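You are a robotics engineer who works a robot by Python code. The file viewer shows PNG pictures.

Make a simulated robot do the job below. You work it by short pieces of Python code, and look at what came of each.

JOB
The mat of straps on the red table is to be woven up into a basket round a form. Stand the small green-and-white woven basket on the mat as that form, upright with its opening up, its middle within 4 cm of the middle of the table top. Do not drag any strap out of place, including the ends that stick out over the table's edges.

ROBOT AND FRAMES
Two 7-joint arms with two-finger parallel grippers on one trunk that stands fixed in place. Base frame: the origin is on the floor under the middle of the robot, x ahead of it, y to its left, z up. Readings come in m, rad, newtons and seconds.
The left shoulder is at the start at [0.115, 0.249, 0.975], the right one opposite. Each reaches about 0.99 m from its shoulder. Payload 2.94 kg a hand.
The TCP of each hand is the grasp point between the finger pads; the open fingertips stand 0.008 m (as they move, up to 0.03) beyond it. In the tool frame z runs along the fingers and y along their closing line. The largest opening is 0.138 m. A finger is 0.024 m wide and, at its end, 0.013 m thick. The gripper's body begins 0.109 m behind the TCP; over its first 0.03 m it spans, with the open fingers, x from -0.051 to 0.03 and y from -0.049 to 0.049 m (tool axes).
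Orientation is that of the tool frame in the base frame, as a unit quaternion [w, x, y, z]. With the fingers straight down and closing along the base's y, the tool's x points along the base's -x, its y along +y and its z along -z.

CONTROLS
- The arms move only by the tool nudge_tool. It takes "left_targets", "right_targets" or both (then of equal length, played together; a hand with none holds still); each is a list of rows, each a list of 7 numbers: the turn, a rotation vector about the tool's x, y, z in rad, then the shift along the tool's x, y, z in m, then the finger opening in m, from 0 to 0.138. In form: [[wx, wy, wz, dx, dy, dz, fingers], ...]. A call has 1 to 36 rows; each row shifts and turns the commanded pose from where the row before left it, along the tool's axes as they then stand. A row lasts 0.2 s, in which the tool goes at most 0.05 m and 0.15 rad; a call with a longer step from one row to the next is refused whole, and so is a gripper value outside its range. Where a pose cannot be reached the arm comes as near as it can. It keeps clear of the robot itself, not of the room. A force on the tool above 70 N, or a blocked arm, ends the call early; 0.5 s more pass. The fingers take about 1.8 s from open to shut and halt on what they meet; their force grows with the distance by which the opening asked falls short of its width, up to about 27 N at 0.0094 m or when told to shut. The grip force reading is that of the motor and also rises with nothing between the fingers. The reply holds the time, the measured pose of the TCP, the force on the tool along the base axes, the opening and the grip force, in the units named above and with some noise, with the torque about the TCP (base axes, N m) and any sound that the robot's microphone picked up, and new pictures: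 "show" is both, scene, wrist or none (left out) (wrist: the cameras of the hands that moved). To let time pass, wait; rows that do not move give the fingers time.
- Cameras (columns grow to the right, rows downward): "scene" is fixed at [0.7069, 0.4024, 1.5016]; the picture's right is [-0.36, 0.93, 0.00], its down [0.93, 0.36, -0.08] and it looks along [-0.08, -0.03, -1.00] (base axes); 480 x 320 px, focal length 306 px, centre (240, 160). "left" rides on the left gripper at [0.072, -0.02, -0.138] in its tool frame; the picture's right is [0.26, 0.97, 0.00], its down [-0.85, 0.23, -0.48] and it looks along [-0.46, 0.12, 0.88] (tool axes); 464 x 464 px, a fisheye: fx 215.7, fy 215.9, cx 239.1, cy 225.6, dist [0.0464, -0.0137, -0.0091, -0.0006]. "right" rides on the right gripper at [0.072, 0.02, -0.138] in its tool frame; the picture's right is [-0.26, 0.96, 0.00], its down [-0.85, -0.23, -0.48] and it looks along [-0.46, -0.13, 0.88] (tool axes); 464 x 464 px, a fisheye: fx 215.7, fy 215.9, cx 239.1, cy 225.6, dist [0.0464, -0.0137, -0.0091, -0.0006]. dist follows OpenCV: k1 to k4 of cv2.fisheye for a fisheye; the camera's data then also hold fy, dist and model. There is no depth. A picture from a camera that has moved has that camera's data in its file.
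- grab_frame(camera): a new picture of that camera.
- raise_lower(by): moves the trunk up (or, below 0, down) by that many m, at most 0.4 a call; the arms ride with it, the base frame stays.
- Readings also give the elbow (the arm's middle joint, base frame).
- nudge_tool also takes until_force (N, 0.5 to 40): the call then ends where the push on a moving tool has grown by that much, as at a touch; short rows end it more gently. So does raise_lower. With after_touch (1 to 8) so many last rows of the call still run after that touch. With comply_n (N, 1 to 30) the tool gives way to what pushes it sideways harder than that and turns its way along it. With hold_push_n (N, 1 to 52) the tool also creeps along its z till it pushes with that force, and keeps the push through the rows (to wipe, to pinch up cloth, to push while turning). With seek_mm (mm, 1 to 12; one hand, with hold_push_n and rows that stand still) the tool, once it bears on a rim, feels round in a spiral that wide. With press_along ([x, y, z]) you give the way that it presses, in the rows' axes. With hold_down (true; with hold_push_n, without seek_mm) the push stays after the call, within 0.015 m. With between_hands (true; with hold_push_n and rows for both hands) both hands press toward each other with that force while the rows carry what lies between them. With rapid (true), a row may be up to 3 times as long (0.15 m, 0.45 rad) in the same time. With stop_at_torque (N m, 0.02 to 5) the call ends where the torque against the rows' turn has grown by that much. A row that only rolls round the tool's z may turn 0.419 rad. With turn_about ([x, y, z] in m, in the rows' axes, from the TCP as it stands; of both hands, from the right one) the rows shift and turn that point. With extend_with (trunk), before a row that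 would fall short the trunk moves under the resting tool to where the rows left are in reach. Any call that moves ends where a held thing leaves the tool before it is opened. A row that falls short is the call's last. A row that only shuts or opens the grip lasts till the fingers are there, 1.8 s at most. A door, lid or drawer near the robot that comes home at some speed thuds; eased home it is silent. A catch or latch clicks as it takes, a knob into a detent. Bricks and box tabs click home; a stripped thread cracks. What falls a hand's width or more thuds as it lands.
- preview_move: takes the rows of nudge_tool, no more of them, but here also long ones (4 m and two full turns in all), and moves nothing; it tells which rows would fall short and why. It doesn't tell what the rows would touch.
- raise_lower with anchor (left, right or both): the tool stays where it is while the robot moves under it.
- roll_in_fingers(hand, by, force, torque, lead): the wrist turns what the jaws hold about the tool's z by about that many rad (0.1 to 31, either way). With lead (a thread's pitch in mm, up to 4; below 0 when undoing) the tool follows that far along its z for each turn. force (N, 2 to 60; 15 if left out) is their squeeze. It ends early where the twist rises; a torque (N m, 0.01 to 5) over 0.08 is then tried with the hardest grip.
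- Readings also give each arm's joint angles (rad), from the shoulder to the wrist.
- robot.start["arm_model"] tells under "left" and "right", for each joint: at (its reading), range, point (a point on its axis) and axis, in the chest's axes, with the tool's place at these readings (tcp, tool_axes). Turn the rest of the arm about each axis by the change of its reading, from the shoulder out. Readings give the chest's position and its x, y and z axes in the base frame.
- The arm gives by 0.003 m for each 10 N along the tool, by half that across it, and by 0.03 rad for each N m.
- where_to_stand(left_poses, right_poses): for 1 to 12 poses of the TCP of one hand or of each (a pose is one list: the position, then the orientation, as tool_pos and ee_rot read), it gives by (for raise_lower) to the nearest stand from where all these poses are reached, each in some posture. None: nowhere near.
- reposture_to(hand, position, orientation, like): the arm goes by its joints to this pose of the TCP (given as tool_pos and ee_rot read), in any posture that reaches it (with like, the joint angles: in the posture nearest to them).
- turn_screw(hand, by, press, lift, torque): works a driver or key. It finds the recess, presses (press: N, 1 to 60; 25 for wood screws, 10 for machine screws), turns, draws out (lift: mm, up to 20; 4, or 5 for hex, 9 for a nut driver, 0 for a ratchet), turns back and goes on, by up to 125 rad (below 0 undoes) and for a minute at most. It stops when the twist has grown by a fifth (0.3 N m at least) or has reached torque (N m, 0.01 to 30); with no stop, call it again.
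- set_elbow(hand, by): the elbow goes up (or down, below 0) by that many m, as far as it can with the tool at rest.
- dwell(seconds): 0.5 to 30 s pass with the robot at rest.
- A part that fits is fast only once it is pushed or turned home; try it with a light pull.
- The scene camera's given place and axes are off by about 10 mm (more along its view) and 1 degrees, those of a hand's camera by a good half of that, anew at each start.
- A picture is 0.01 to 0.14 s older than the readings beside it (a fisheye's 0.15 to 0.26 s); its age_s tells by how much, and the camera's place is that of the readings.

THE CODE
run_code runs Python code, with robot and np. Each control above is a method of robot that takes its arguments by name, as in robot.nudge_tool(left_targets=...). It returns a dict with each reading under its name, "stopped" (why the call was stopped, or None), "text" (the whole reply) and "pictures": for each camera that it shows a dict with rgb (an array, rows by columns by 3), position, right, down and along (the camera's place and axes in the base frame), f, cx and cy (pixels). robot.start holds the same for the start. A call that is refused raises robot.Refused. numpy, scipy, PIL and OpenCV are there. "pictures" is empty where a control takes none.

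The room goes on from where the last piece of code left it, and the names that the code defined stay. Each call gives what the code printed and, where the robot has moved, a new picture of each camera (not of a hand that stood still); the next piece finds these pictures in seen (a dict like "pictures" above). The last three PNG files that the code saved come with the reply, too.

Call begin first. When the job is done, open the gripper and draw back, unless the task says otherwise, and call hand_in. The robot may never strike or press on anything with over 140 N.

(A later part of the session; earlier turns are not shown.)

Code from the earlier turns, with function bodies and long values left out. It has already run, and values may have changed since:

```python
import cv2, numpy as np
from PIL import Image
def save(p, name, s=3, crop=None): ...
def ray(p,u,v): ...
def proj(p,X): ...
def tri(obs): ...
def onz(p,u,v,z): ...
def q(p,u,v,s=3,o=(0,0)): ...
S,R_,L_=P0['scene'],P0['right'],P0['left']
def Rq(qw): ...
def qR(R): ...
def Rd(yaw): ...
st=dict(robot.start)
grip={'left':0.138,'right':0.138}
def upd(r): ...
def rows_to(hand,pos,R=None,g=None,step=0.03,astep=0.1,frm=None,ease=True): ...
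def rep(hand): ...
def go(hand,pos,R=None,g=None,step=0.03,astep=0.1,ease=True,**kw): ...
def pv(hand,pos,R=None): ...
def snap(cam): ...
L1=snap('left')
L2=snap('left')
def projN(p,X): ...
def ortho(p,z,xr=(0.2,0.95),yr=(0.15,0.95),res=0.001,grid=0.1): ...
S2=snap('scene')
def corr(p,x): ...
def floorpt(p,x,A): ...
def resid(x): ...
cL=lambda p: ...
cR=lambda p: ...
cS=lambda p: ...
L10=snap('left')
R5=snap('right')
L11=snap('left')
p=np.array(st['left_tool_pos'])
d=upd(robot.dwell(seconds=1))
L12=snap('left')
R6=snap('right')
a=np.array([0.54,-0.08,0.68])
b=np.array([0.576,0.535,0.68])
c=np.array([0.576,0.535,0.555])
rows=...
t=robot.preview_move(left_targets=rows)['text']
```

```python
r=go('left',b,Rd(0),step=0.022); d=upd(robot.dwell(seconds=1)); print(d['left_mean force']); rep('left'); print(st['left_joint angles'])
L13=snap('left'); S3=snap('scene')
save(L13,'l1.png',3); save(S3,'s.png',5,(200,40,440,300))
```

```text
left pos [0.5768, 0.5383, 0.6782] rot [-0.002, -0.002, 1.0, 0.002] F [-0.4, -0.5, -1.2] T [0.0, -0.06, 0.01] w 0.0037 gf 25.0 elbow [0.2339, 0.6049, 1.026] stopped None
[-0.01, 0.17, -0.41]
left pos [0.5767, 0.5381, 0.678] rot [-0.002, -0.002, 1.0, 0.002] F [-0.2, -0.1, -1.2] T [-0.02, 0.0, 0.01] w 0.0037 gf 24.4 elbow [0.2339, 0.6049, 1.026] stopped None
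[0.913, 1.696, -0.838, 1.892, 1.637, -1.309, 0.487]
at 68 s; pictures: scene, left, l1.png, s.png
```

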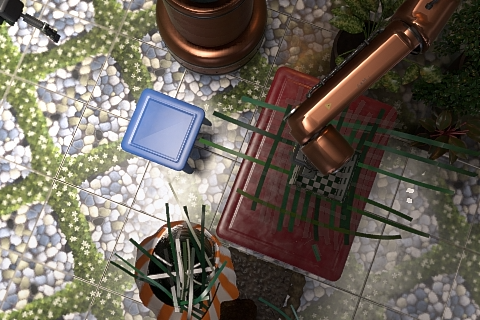

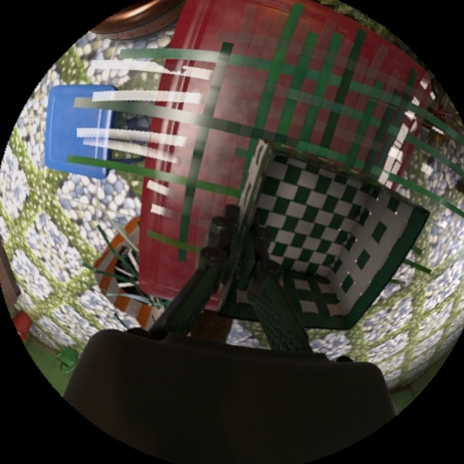

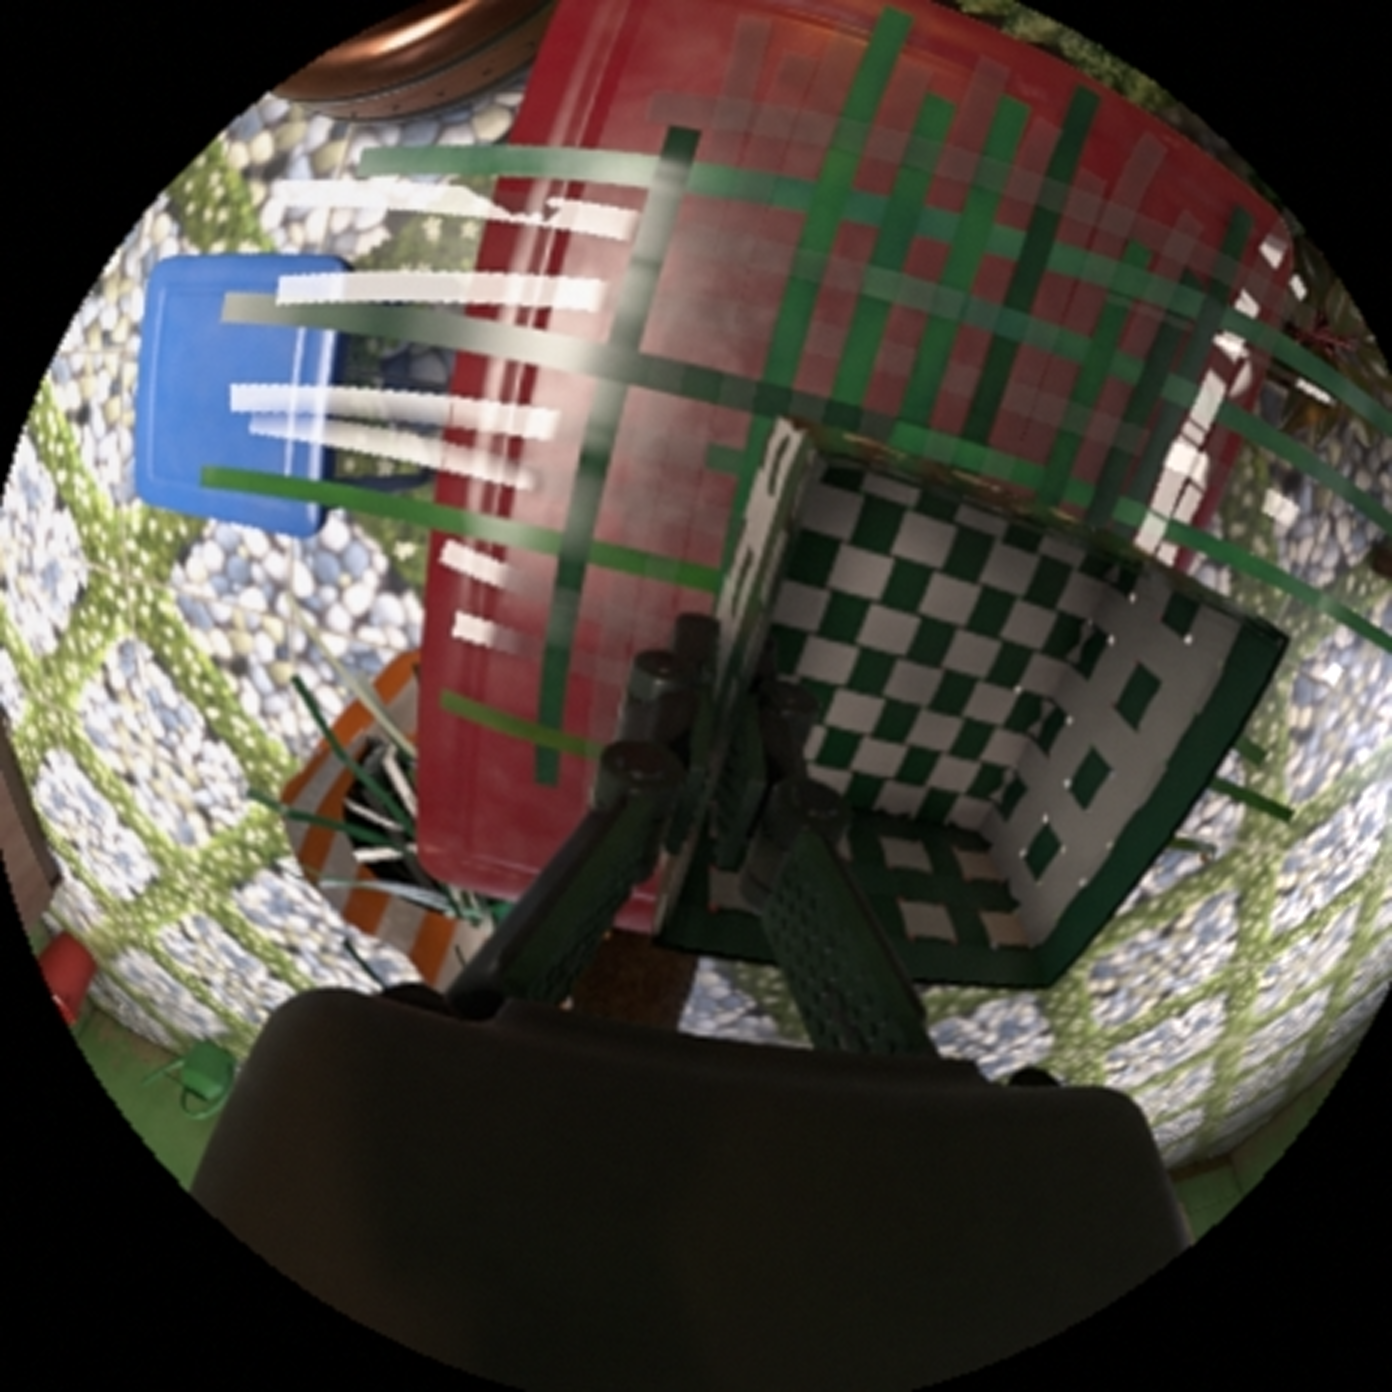

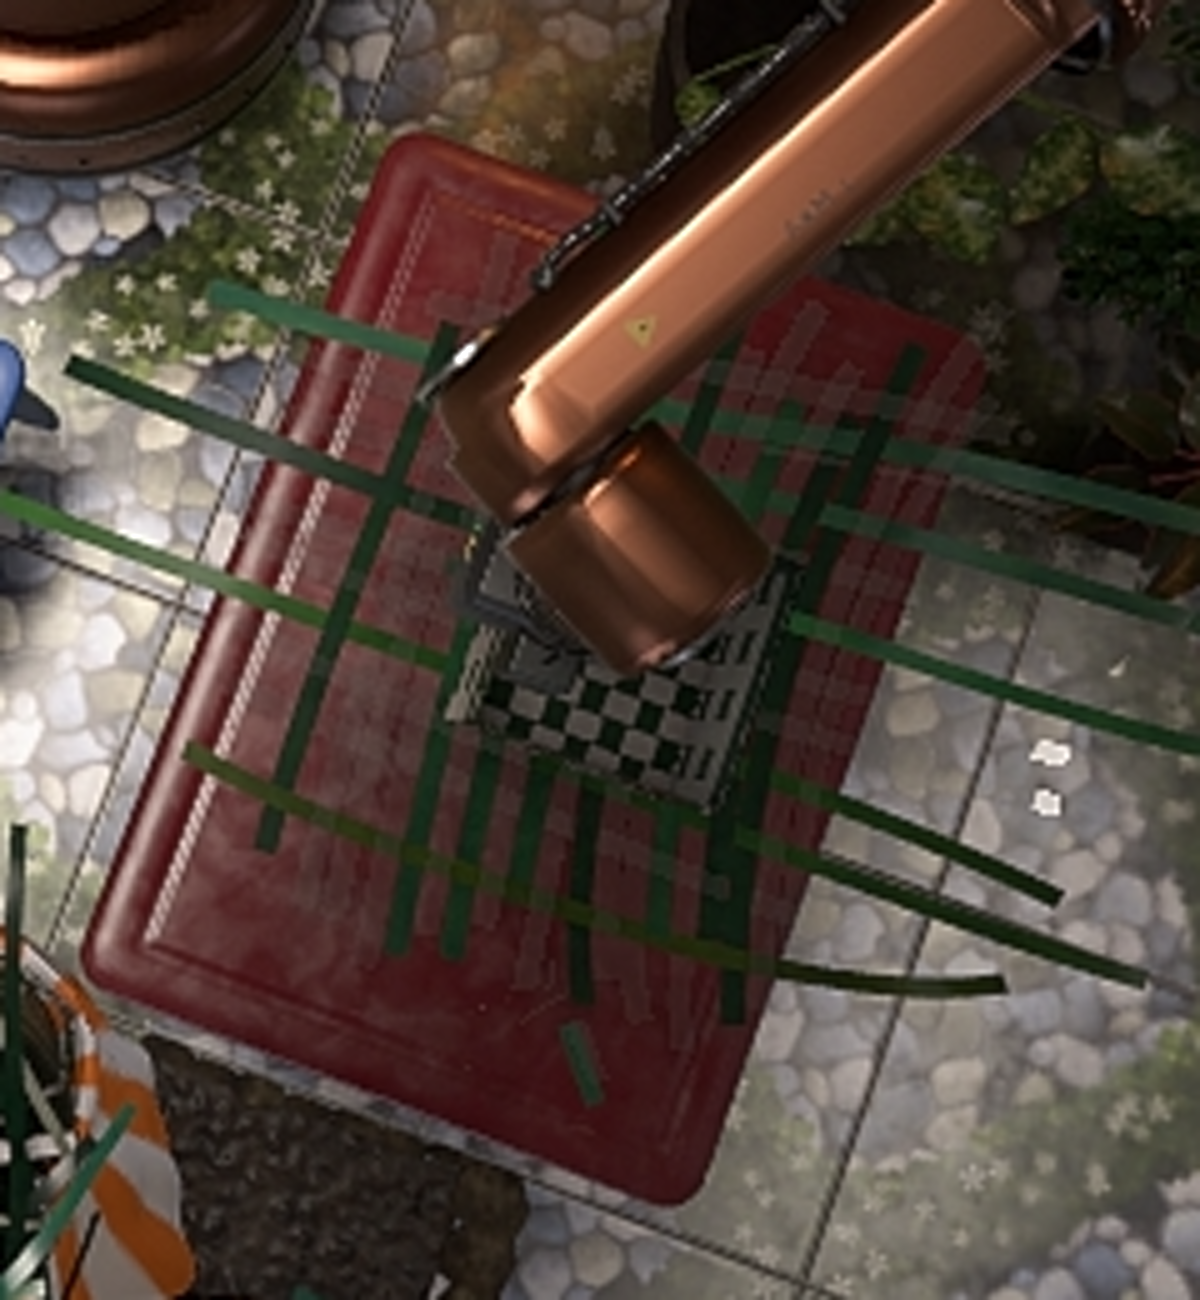

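```python
for a_,b_,c_ in [((510,848),(476,685),(753,798)),((626,905),(622,766),(875,862)),((668,906),(678,768),(922,860))]:
    print(tri([q(cL(L_),*a_),q(cL(L1),*b_),q(cL(L2),*c_)]))
r=go('left',[0.576,0.536,0.60],Rd(0),step=0.012); d=upd(robot.dwell(seconds=0.5)); print(d['left_mean force']); rep('left')
rows=[[0,0,0,0,0,0.0015,0.0]]*30
r=upd(robot.nudge_tool(left_targets=rows,until_force=2.0)); rep('left')
d=upd(robot.dwell(seconds=1)); print(d['left_mean force']); rep('left')
L14=snap('left'); save(L14,'l1.png',3)
```

```text
(array([0.7621, 0.4762, 0.4998]), [0.0009, 0.0002, 0.001])
(array([0.7942, 0.5807, 0.5037]), [0.0009, 0.0005, 0.0004])
(array([0.7855, 0.6162, 0.503 ]), [0.0004, 0.0001, 0.0005])
left pos [0.5742, 0.534, 0.602] rot [0.002, -0.002, 1.0, -0.003] F [1.5, 0.7, -0.3] T [-0.02, -0.03, -0.02] w 0.0037 gf 24.3 elbow [0.2464, 0.6053, 0.993] stopped None
[-0.12, 0.01, -0.57]
left pos [0.5743, 0.5341, 0.6022] rot [0.002, 0.002, 1.0, -0.003] F [-0.1, 0.6, 0.0] T [-0.06, 0.01, 0.01] w 0.0037 gf 24.5 elbow [0.2464, 0.6053, 0.993] stopped None
left pos [0.5757, 0.5321, 0.5666] rot [0.001, 0.002, 1.0, -0.003] F [-0.3, 0.1, -0.6] T [-0.03, 0.01, 0.0] w 0.0037 gf 24.5 elbow [0.2553, 0.6043, 0.9686] stopped stopped in row 26 (left hand): the force on the tool changed by as much as was asked; the commanded pose now lies on the row's line, as far along as the tool got
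[0.43, -0.29, 0.22]
left pos [0.5743, 0.5345, 0.5673] rot [0.001, 0.002, 1.0, -0.003] F [-0.2, 0.5, 0.3] T [-0.03, 0.05, 0.0] w 0.0037 gf 24.5 elbow [0.2553, 0.6043, 0.9686] stopped None
at 77 s; pictures: scene, left, l1.png
```

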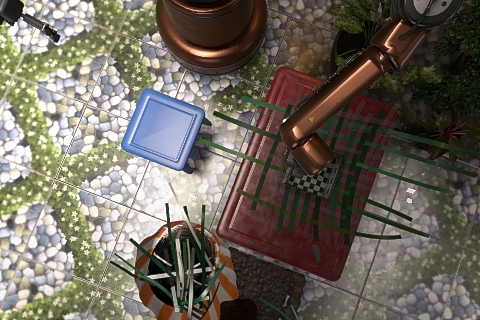

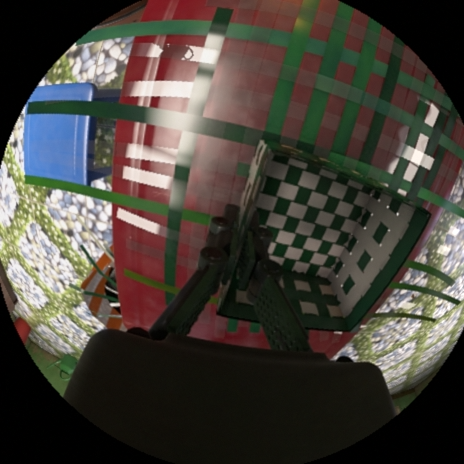

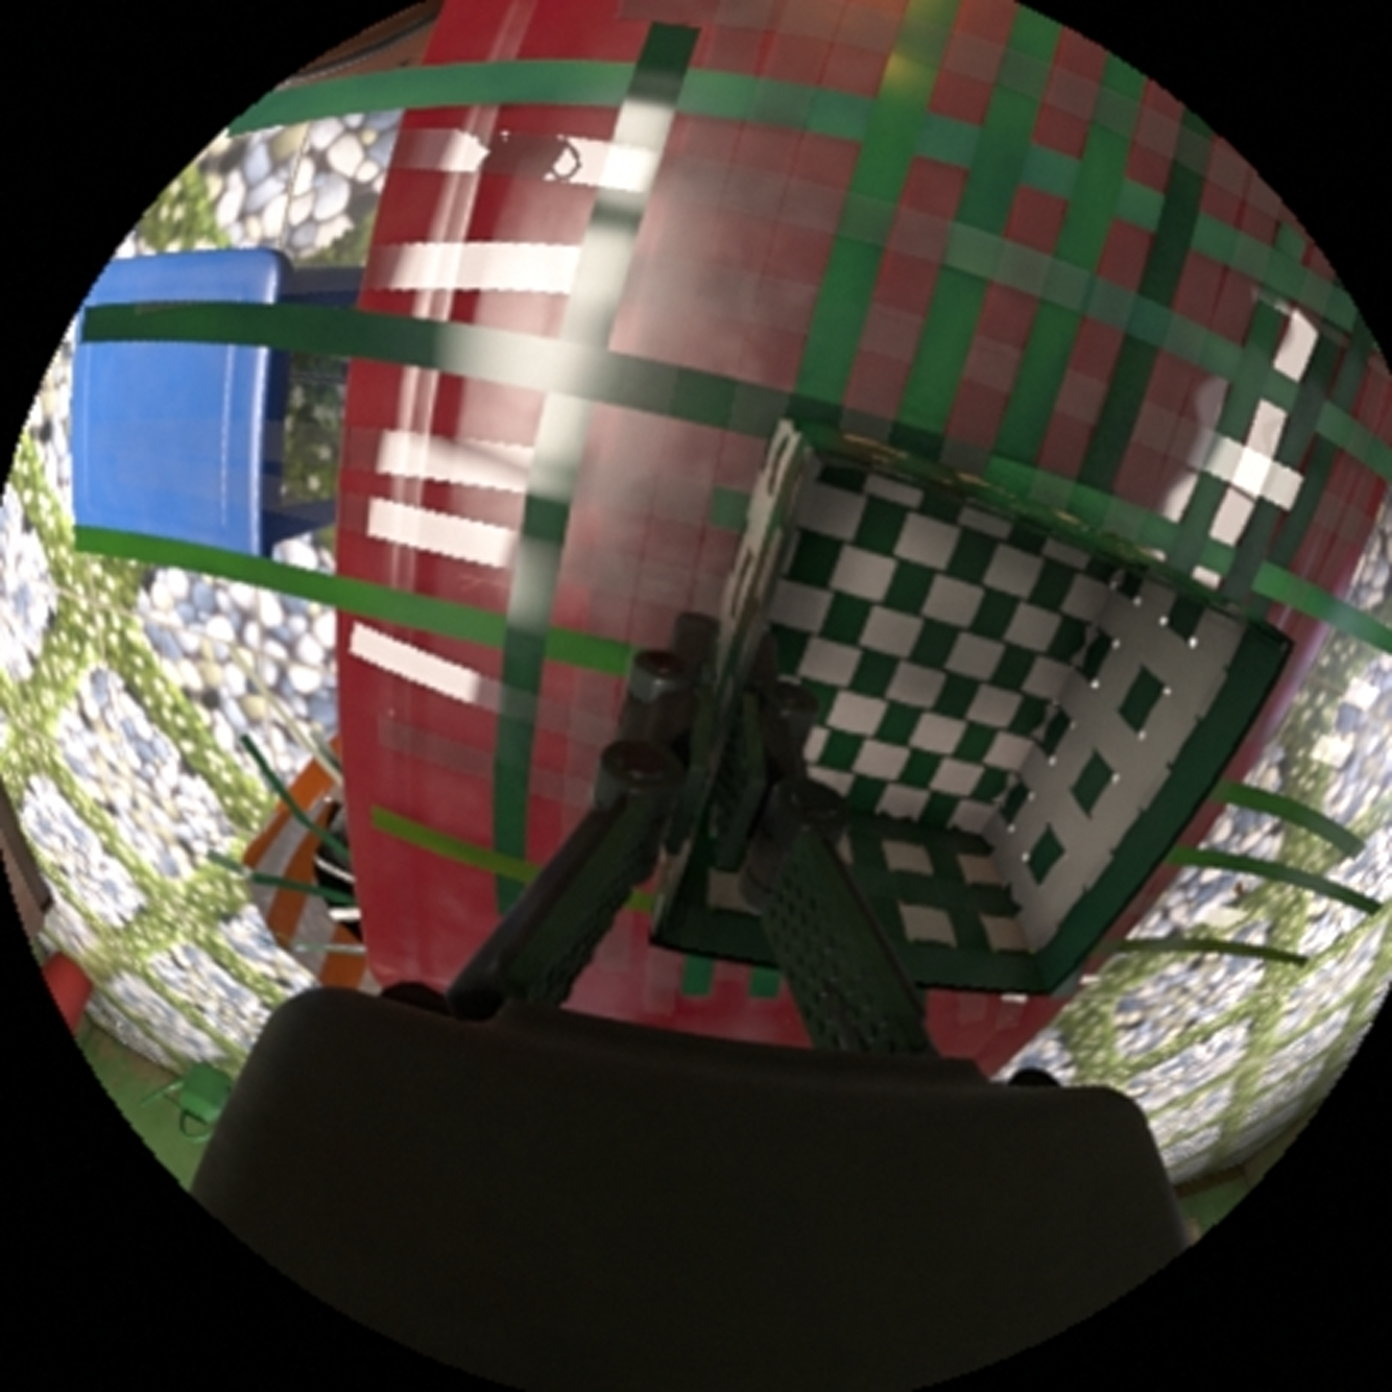

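```python
rows=[[0,0,0,0,0,0,g] for g in (0.004,0.008,0.012,0.018,0.025,0.032,0.04,0.045,0.045)]
r=upd(robot.nudge_tool(left_targets=rows)); grip['left']=0.045; rep('left')
d=upd(robot.dwell(seconds=1)); print(d['left_mean force'])
L15=snap('left'); save(L15,'l1.png',2)
```

```text
left pos [0.5744, 0.5342, 0.5672] rot [0.0, 0.003, 1.0, -0.002] F [0.1, -0.2, 0.1] T [-0.01, -0.02, 0.01] w 0.0448 gf 0.1 elbow [0.2553, 0.6043, 0.9686] stopped None
[0.08, 0.2, -0.05]
at 82 s; pictures: scene, left, l1.png
```

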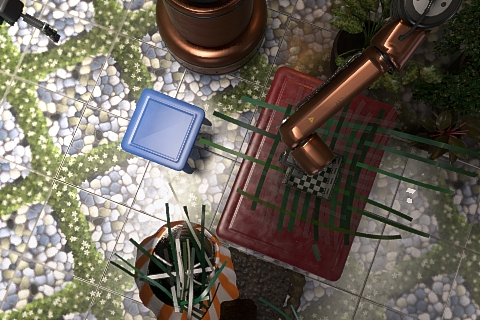

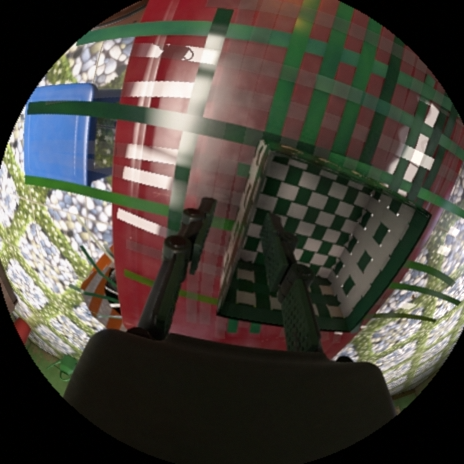

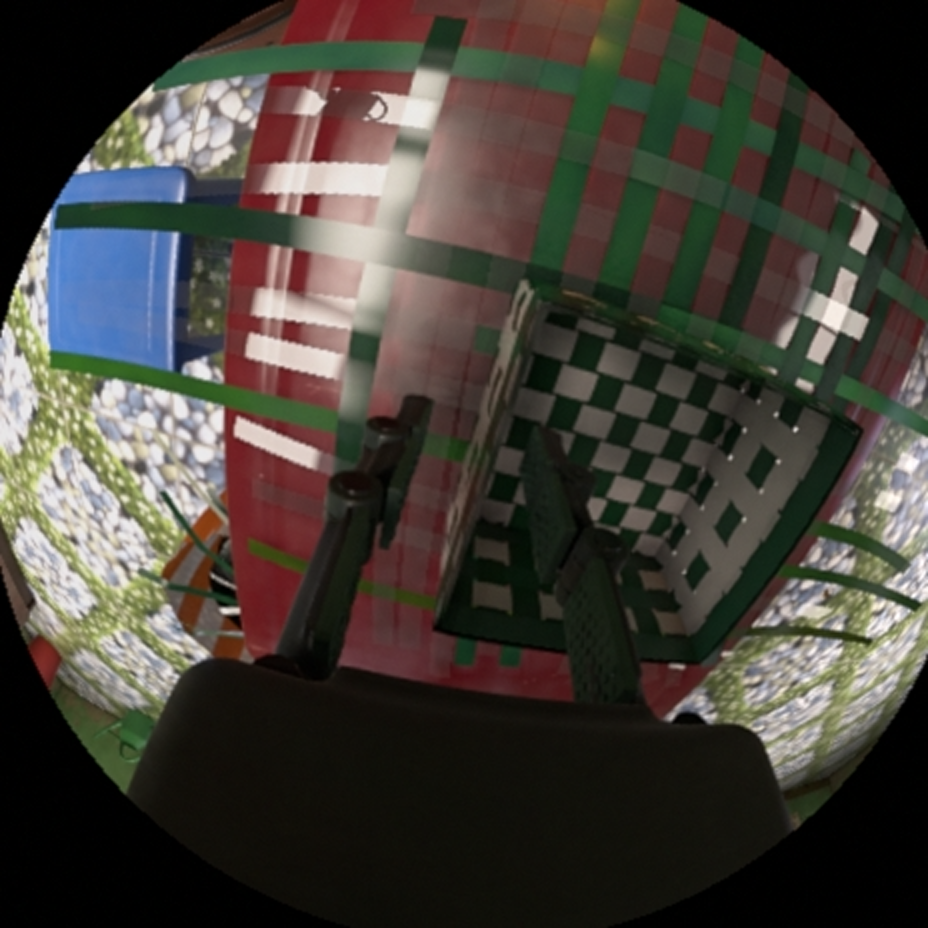

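```python
p=np.array(st['left_tool_pos'])
r=go('left',[p[0],p[1],0.73],Rd(0),step=0.015)
r=go('left',[0.45,0.568,0.76],Rd(0),g=0.138,step=0.025); upd(robot.dwell(seconds=3))
L16=snap('left'); S4=snap('scene')
save(L16,'l1.png',3)
Image.fromarray(np.hstack([ortho(cS(S2),0.503,(0.2,0.95),(0.15,1.15),0.00125),ortho(cS(S4),0.503,(0.2,0.95),(0.15,1.15),0.00125)])).save('o1.png')
Image.fromarray(np.hstack([ortho(cL(L_),0.503),ortho(cL(L16),0.503)])).save('o2.png')
```

```text
left pos [0.5754, 0.5345, 0.7304] rot [0.001, -0.001, 1.0, -0.002] F [1.0, 1.3, -0.3] T [-0.02, -0.02, 0.0] w 0.0448 gf 0.1 elbow [0.2274, 0.6056, 1.0503] stopped None
left pos [0.4484, 0.5665, 0.7578] rot [0.004, -0.002, 1.0, -0.001] F [-0.3, 0.1, -0.2] T [-0.02, -0.01, 0.0] w 0.1381 gf 0.0 elbow [0.125, 0.5663, 1.1724] stopped None
at 90 s; pictures: scene, left, l1.png, o1.png, o2.png
```

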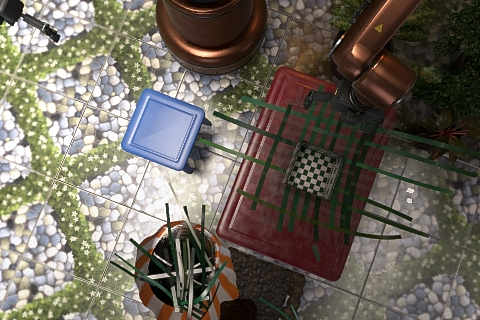

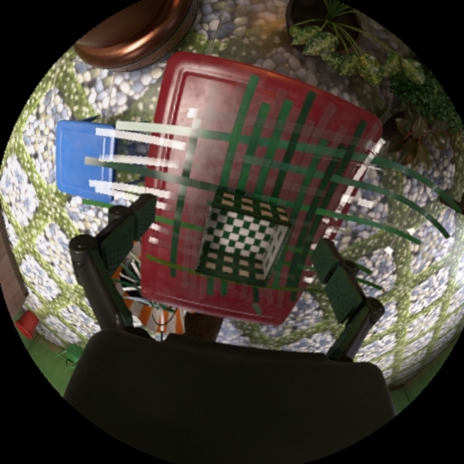

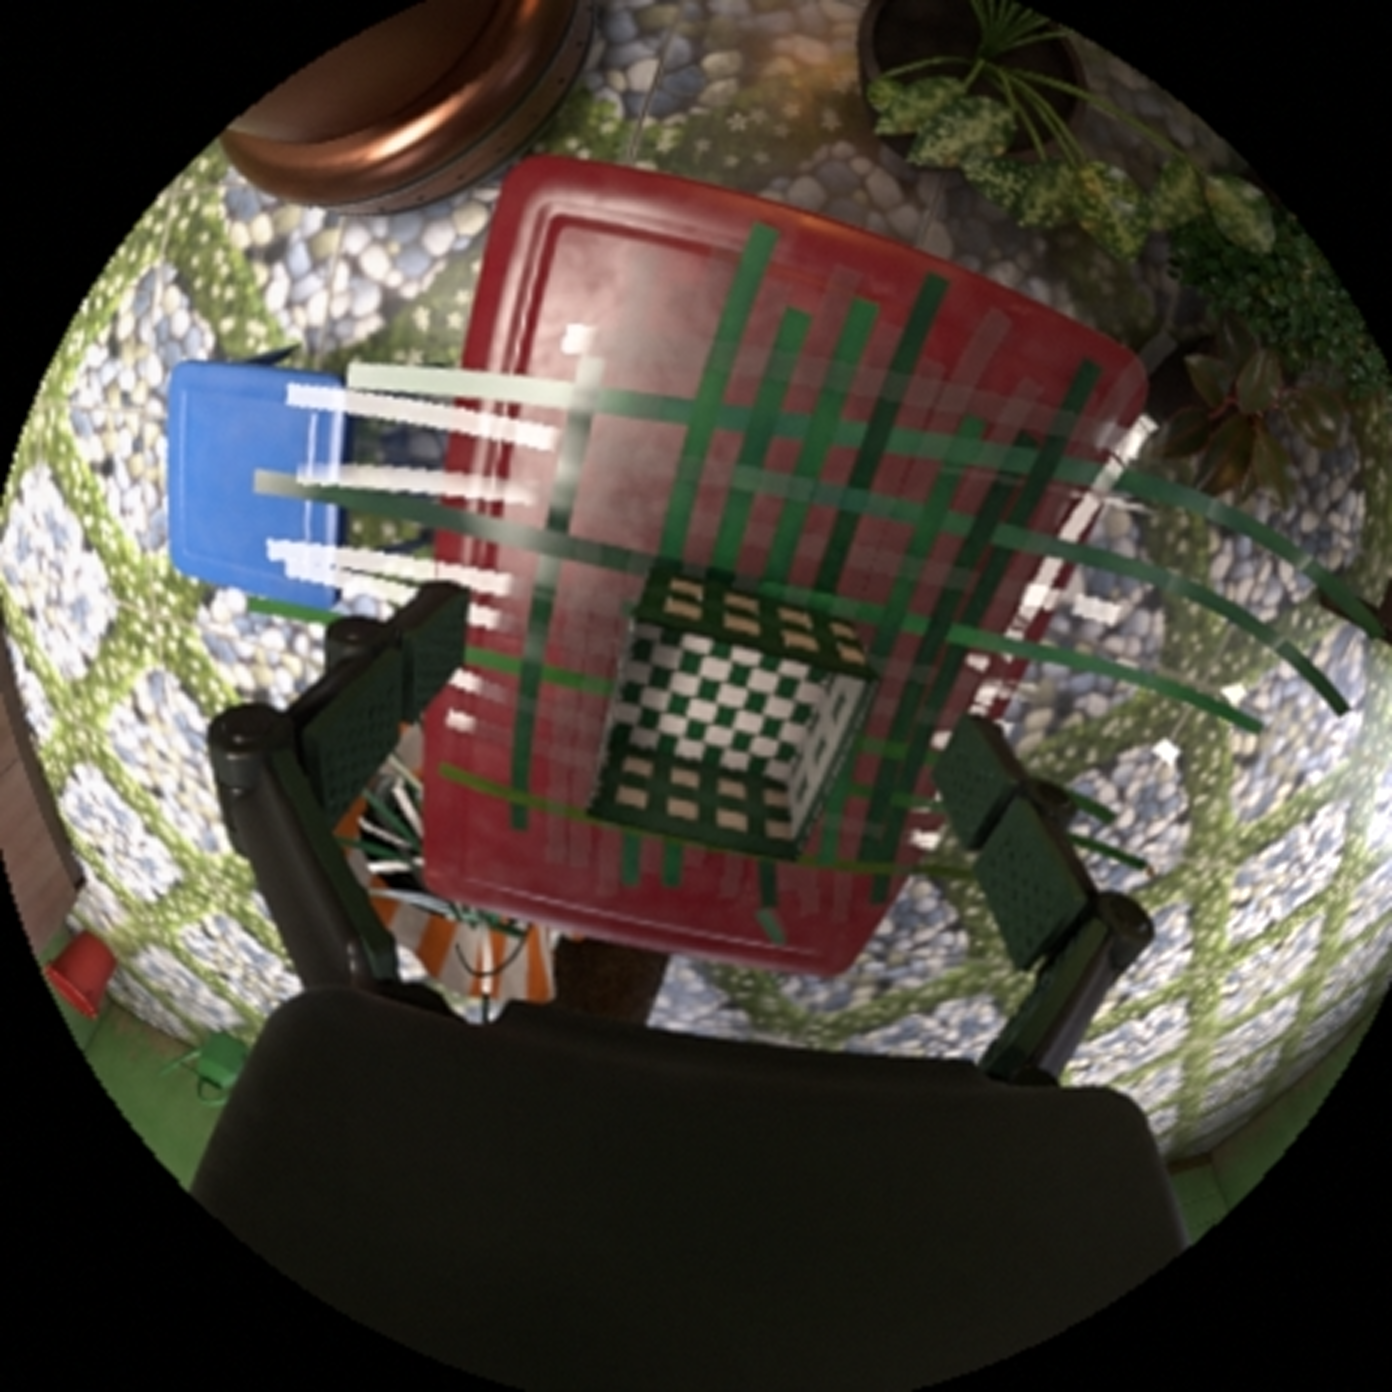

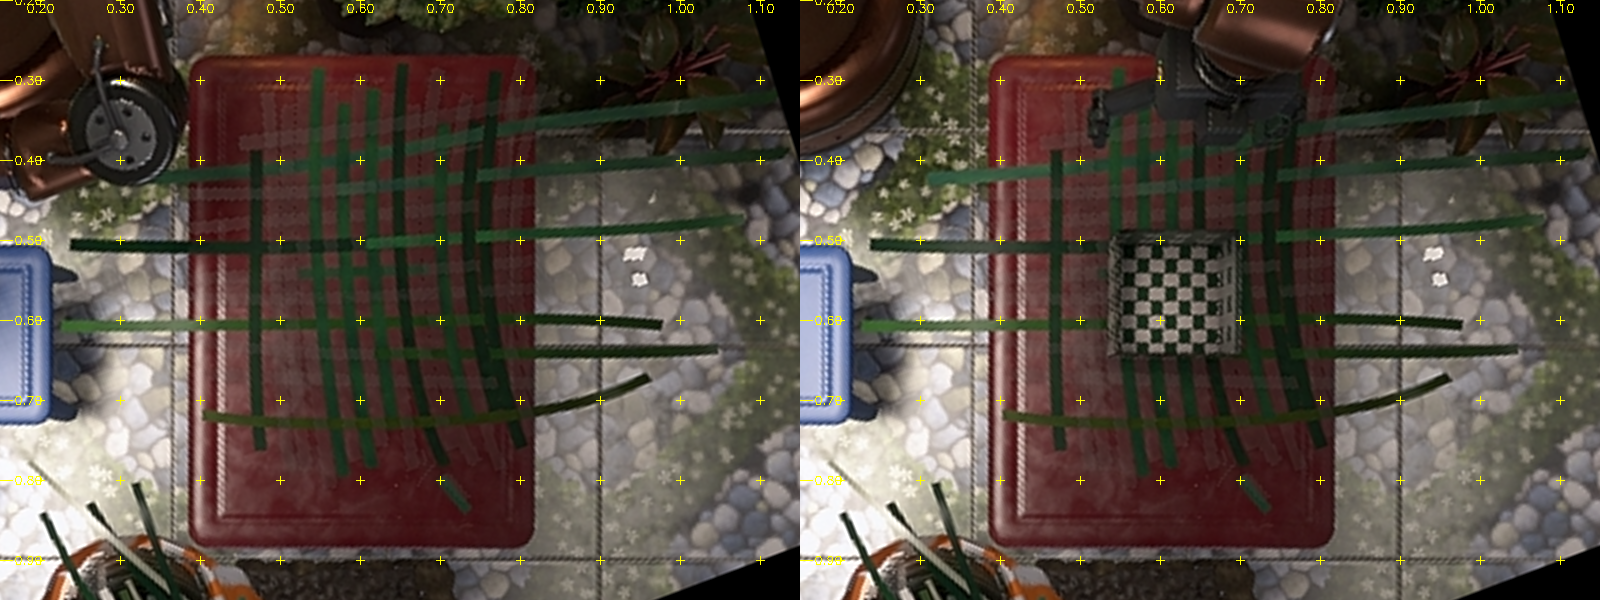

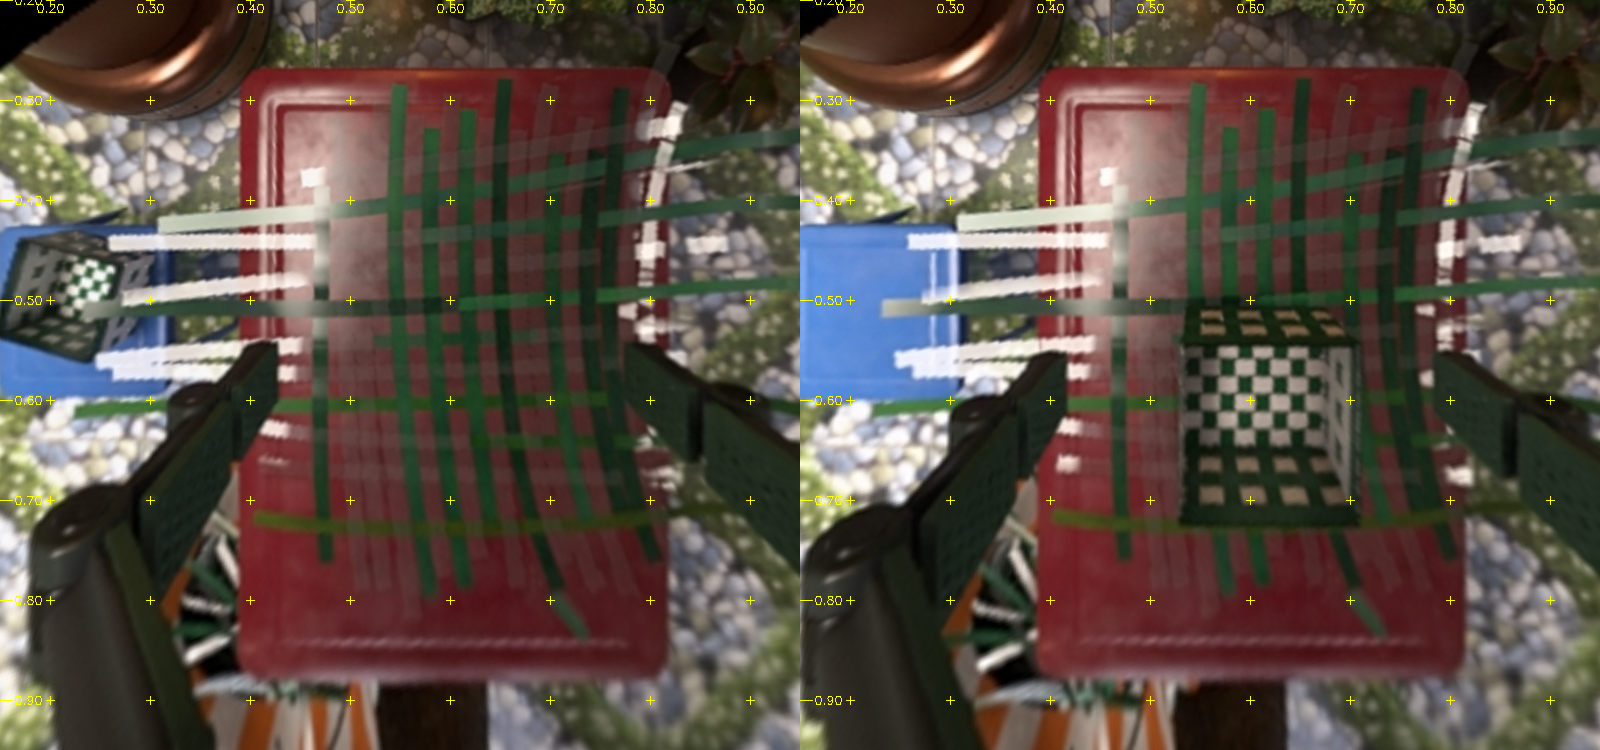

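Request:
hand_in()

```text
Handed in.
```

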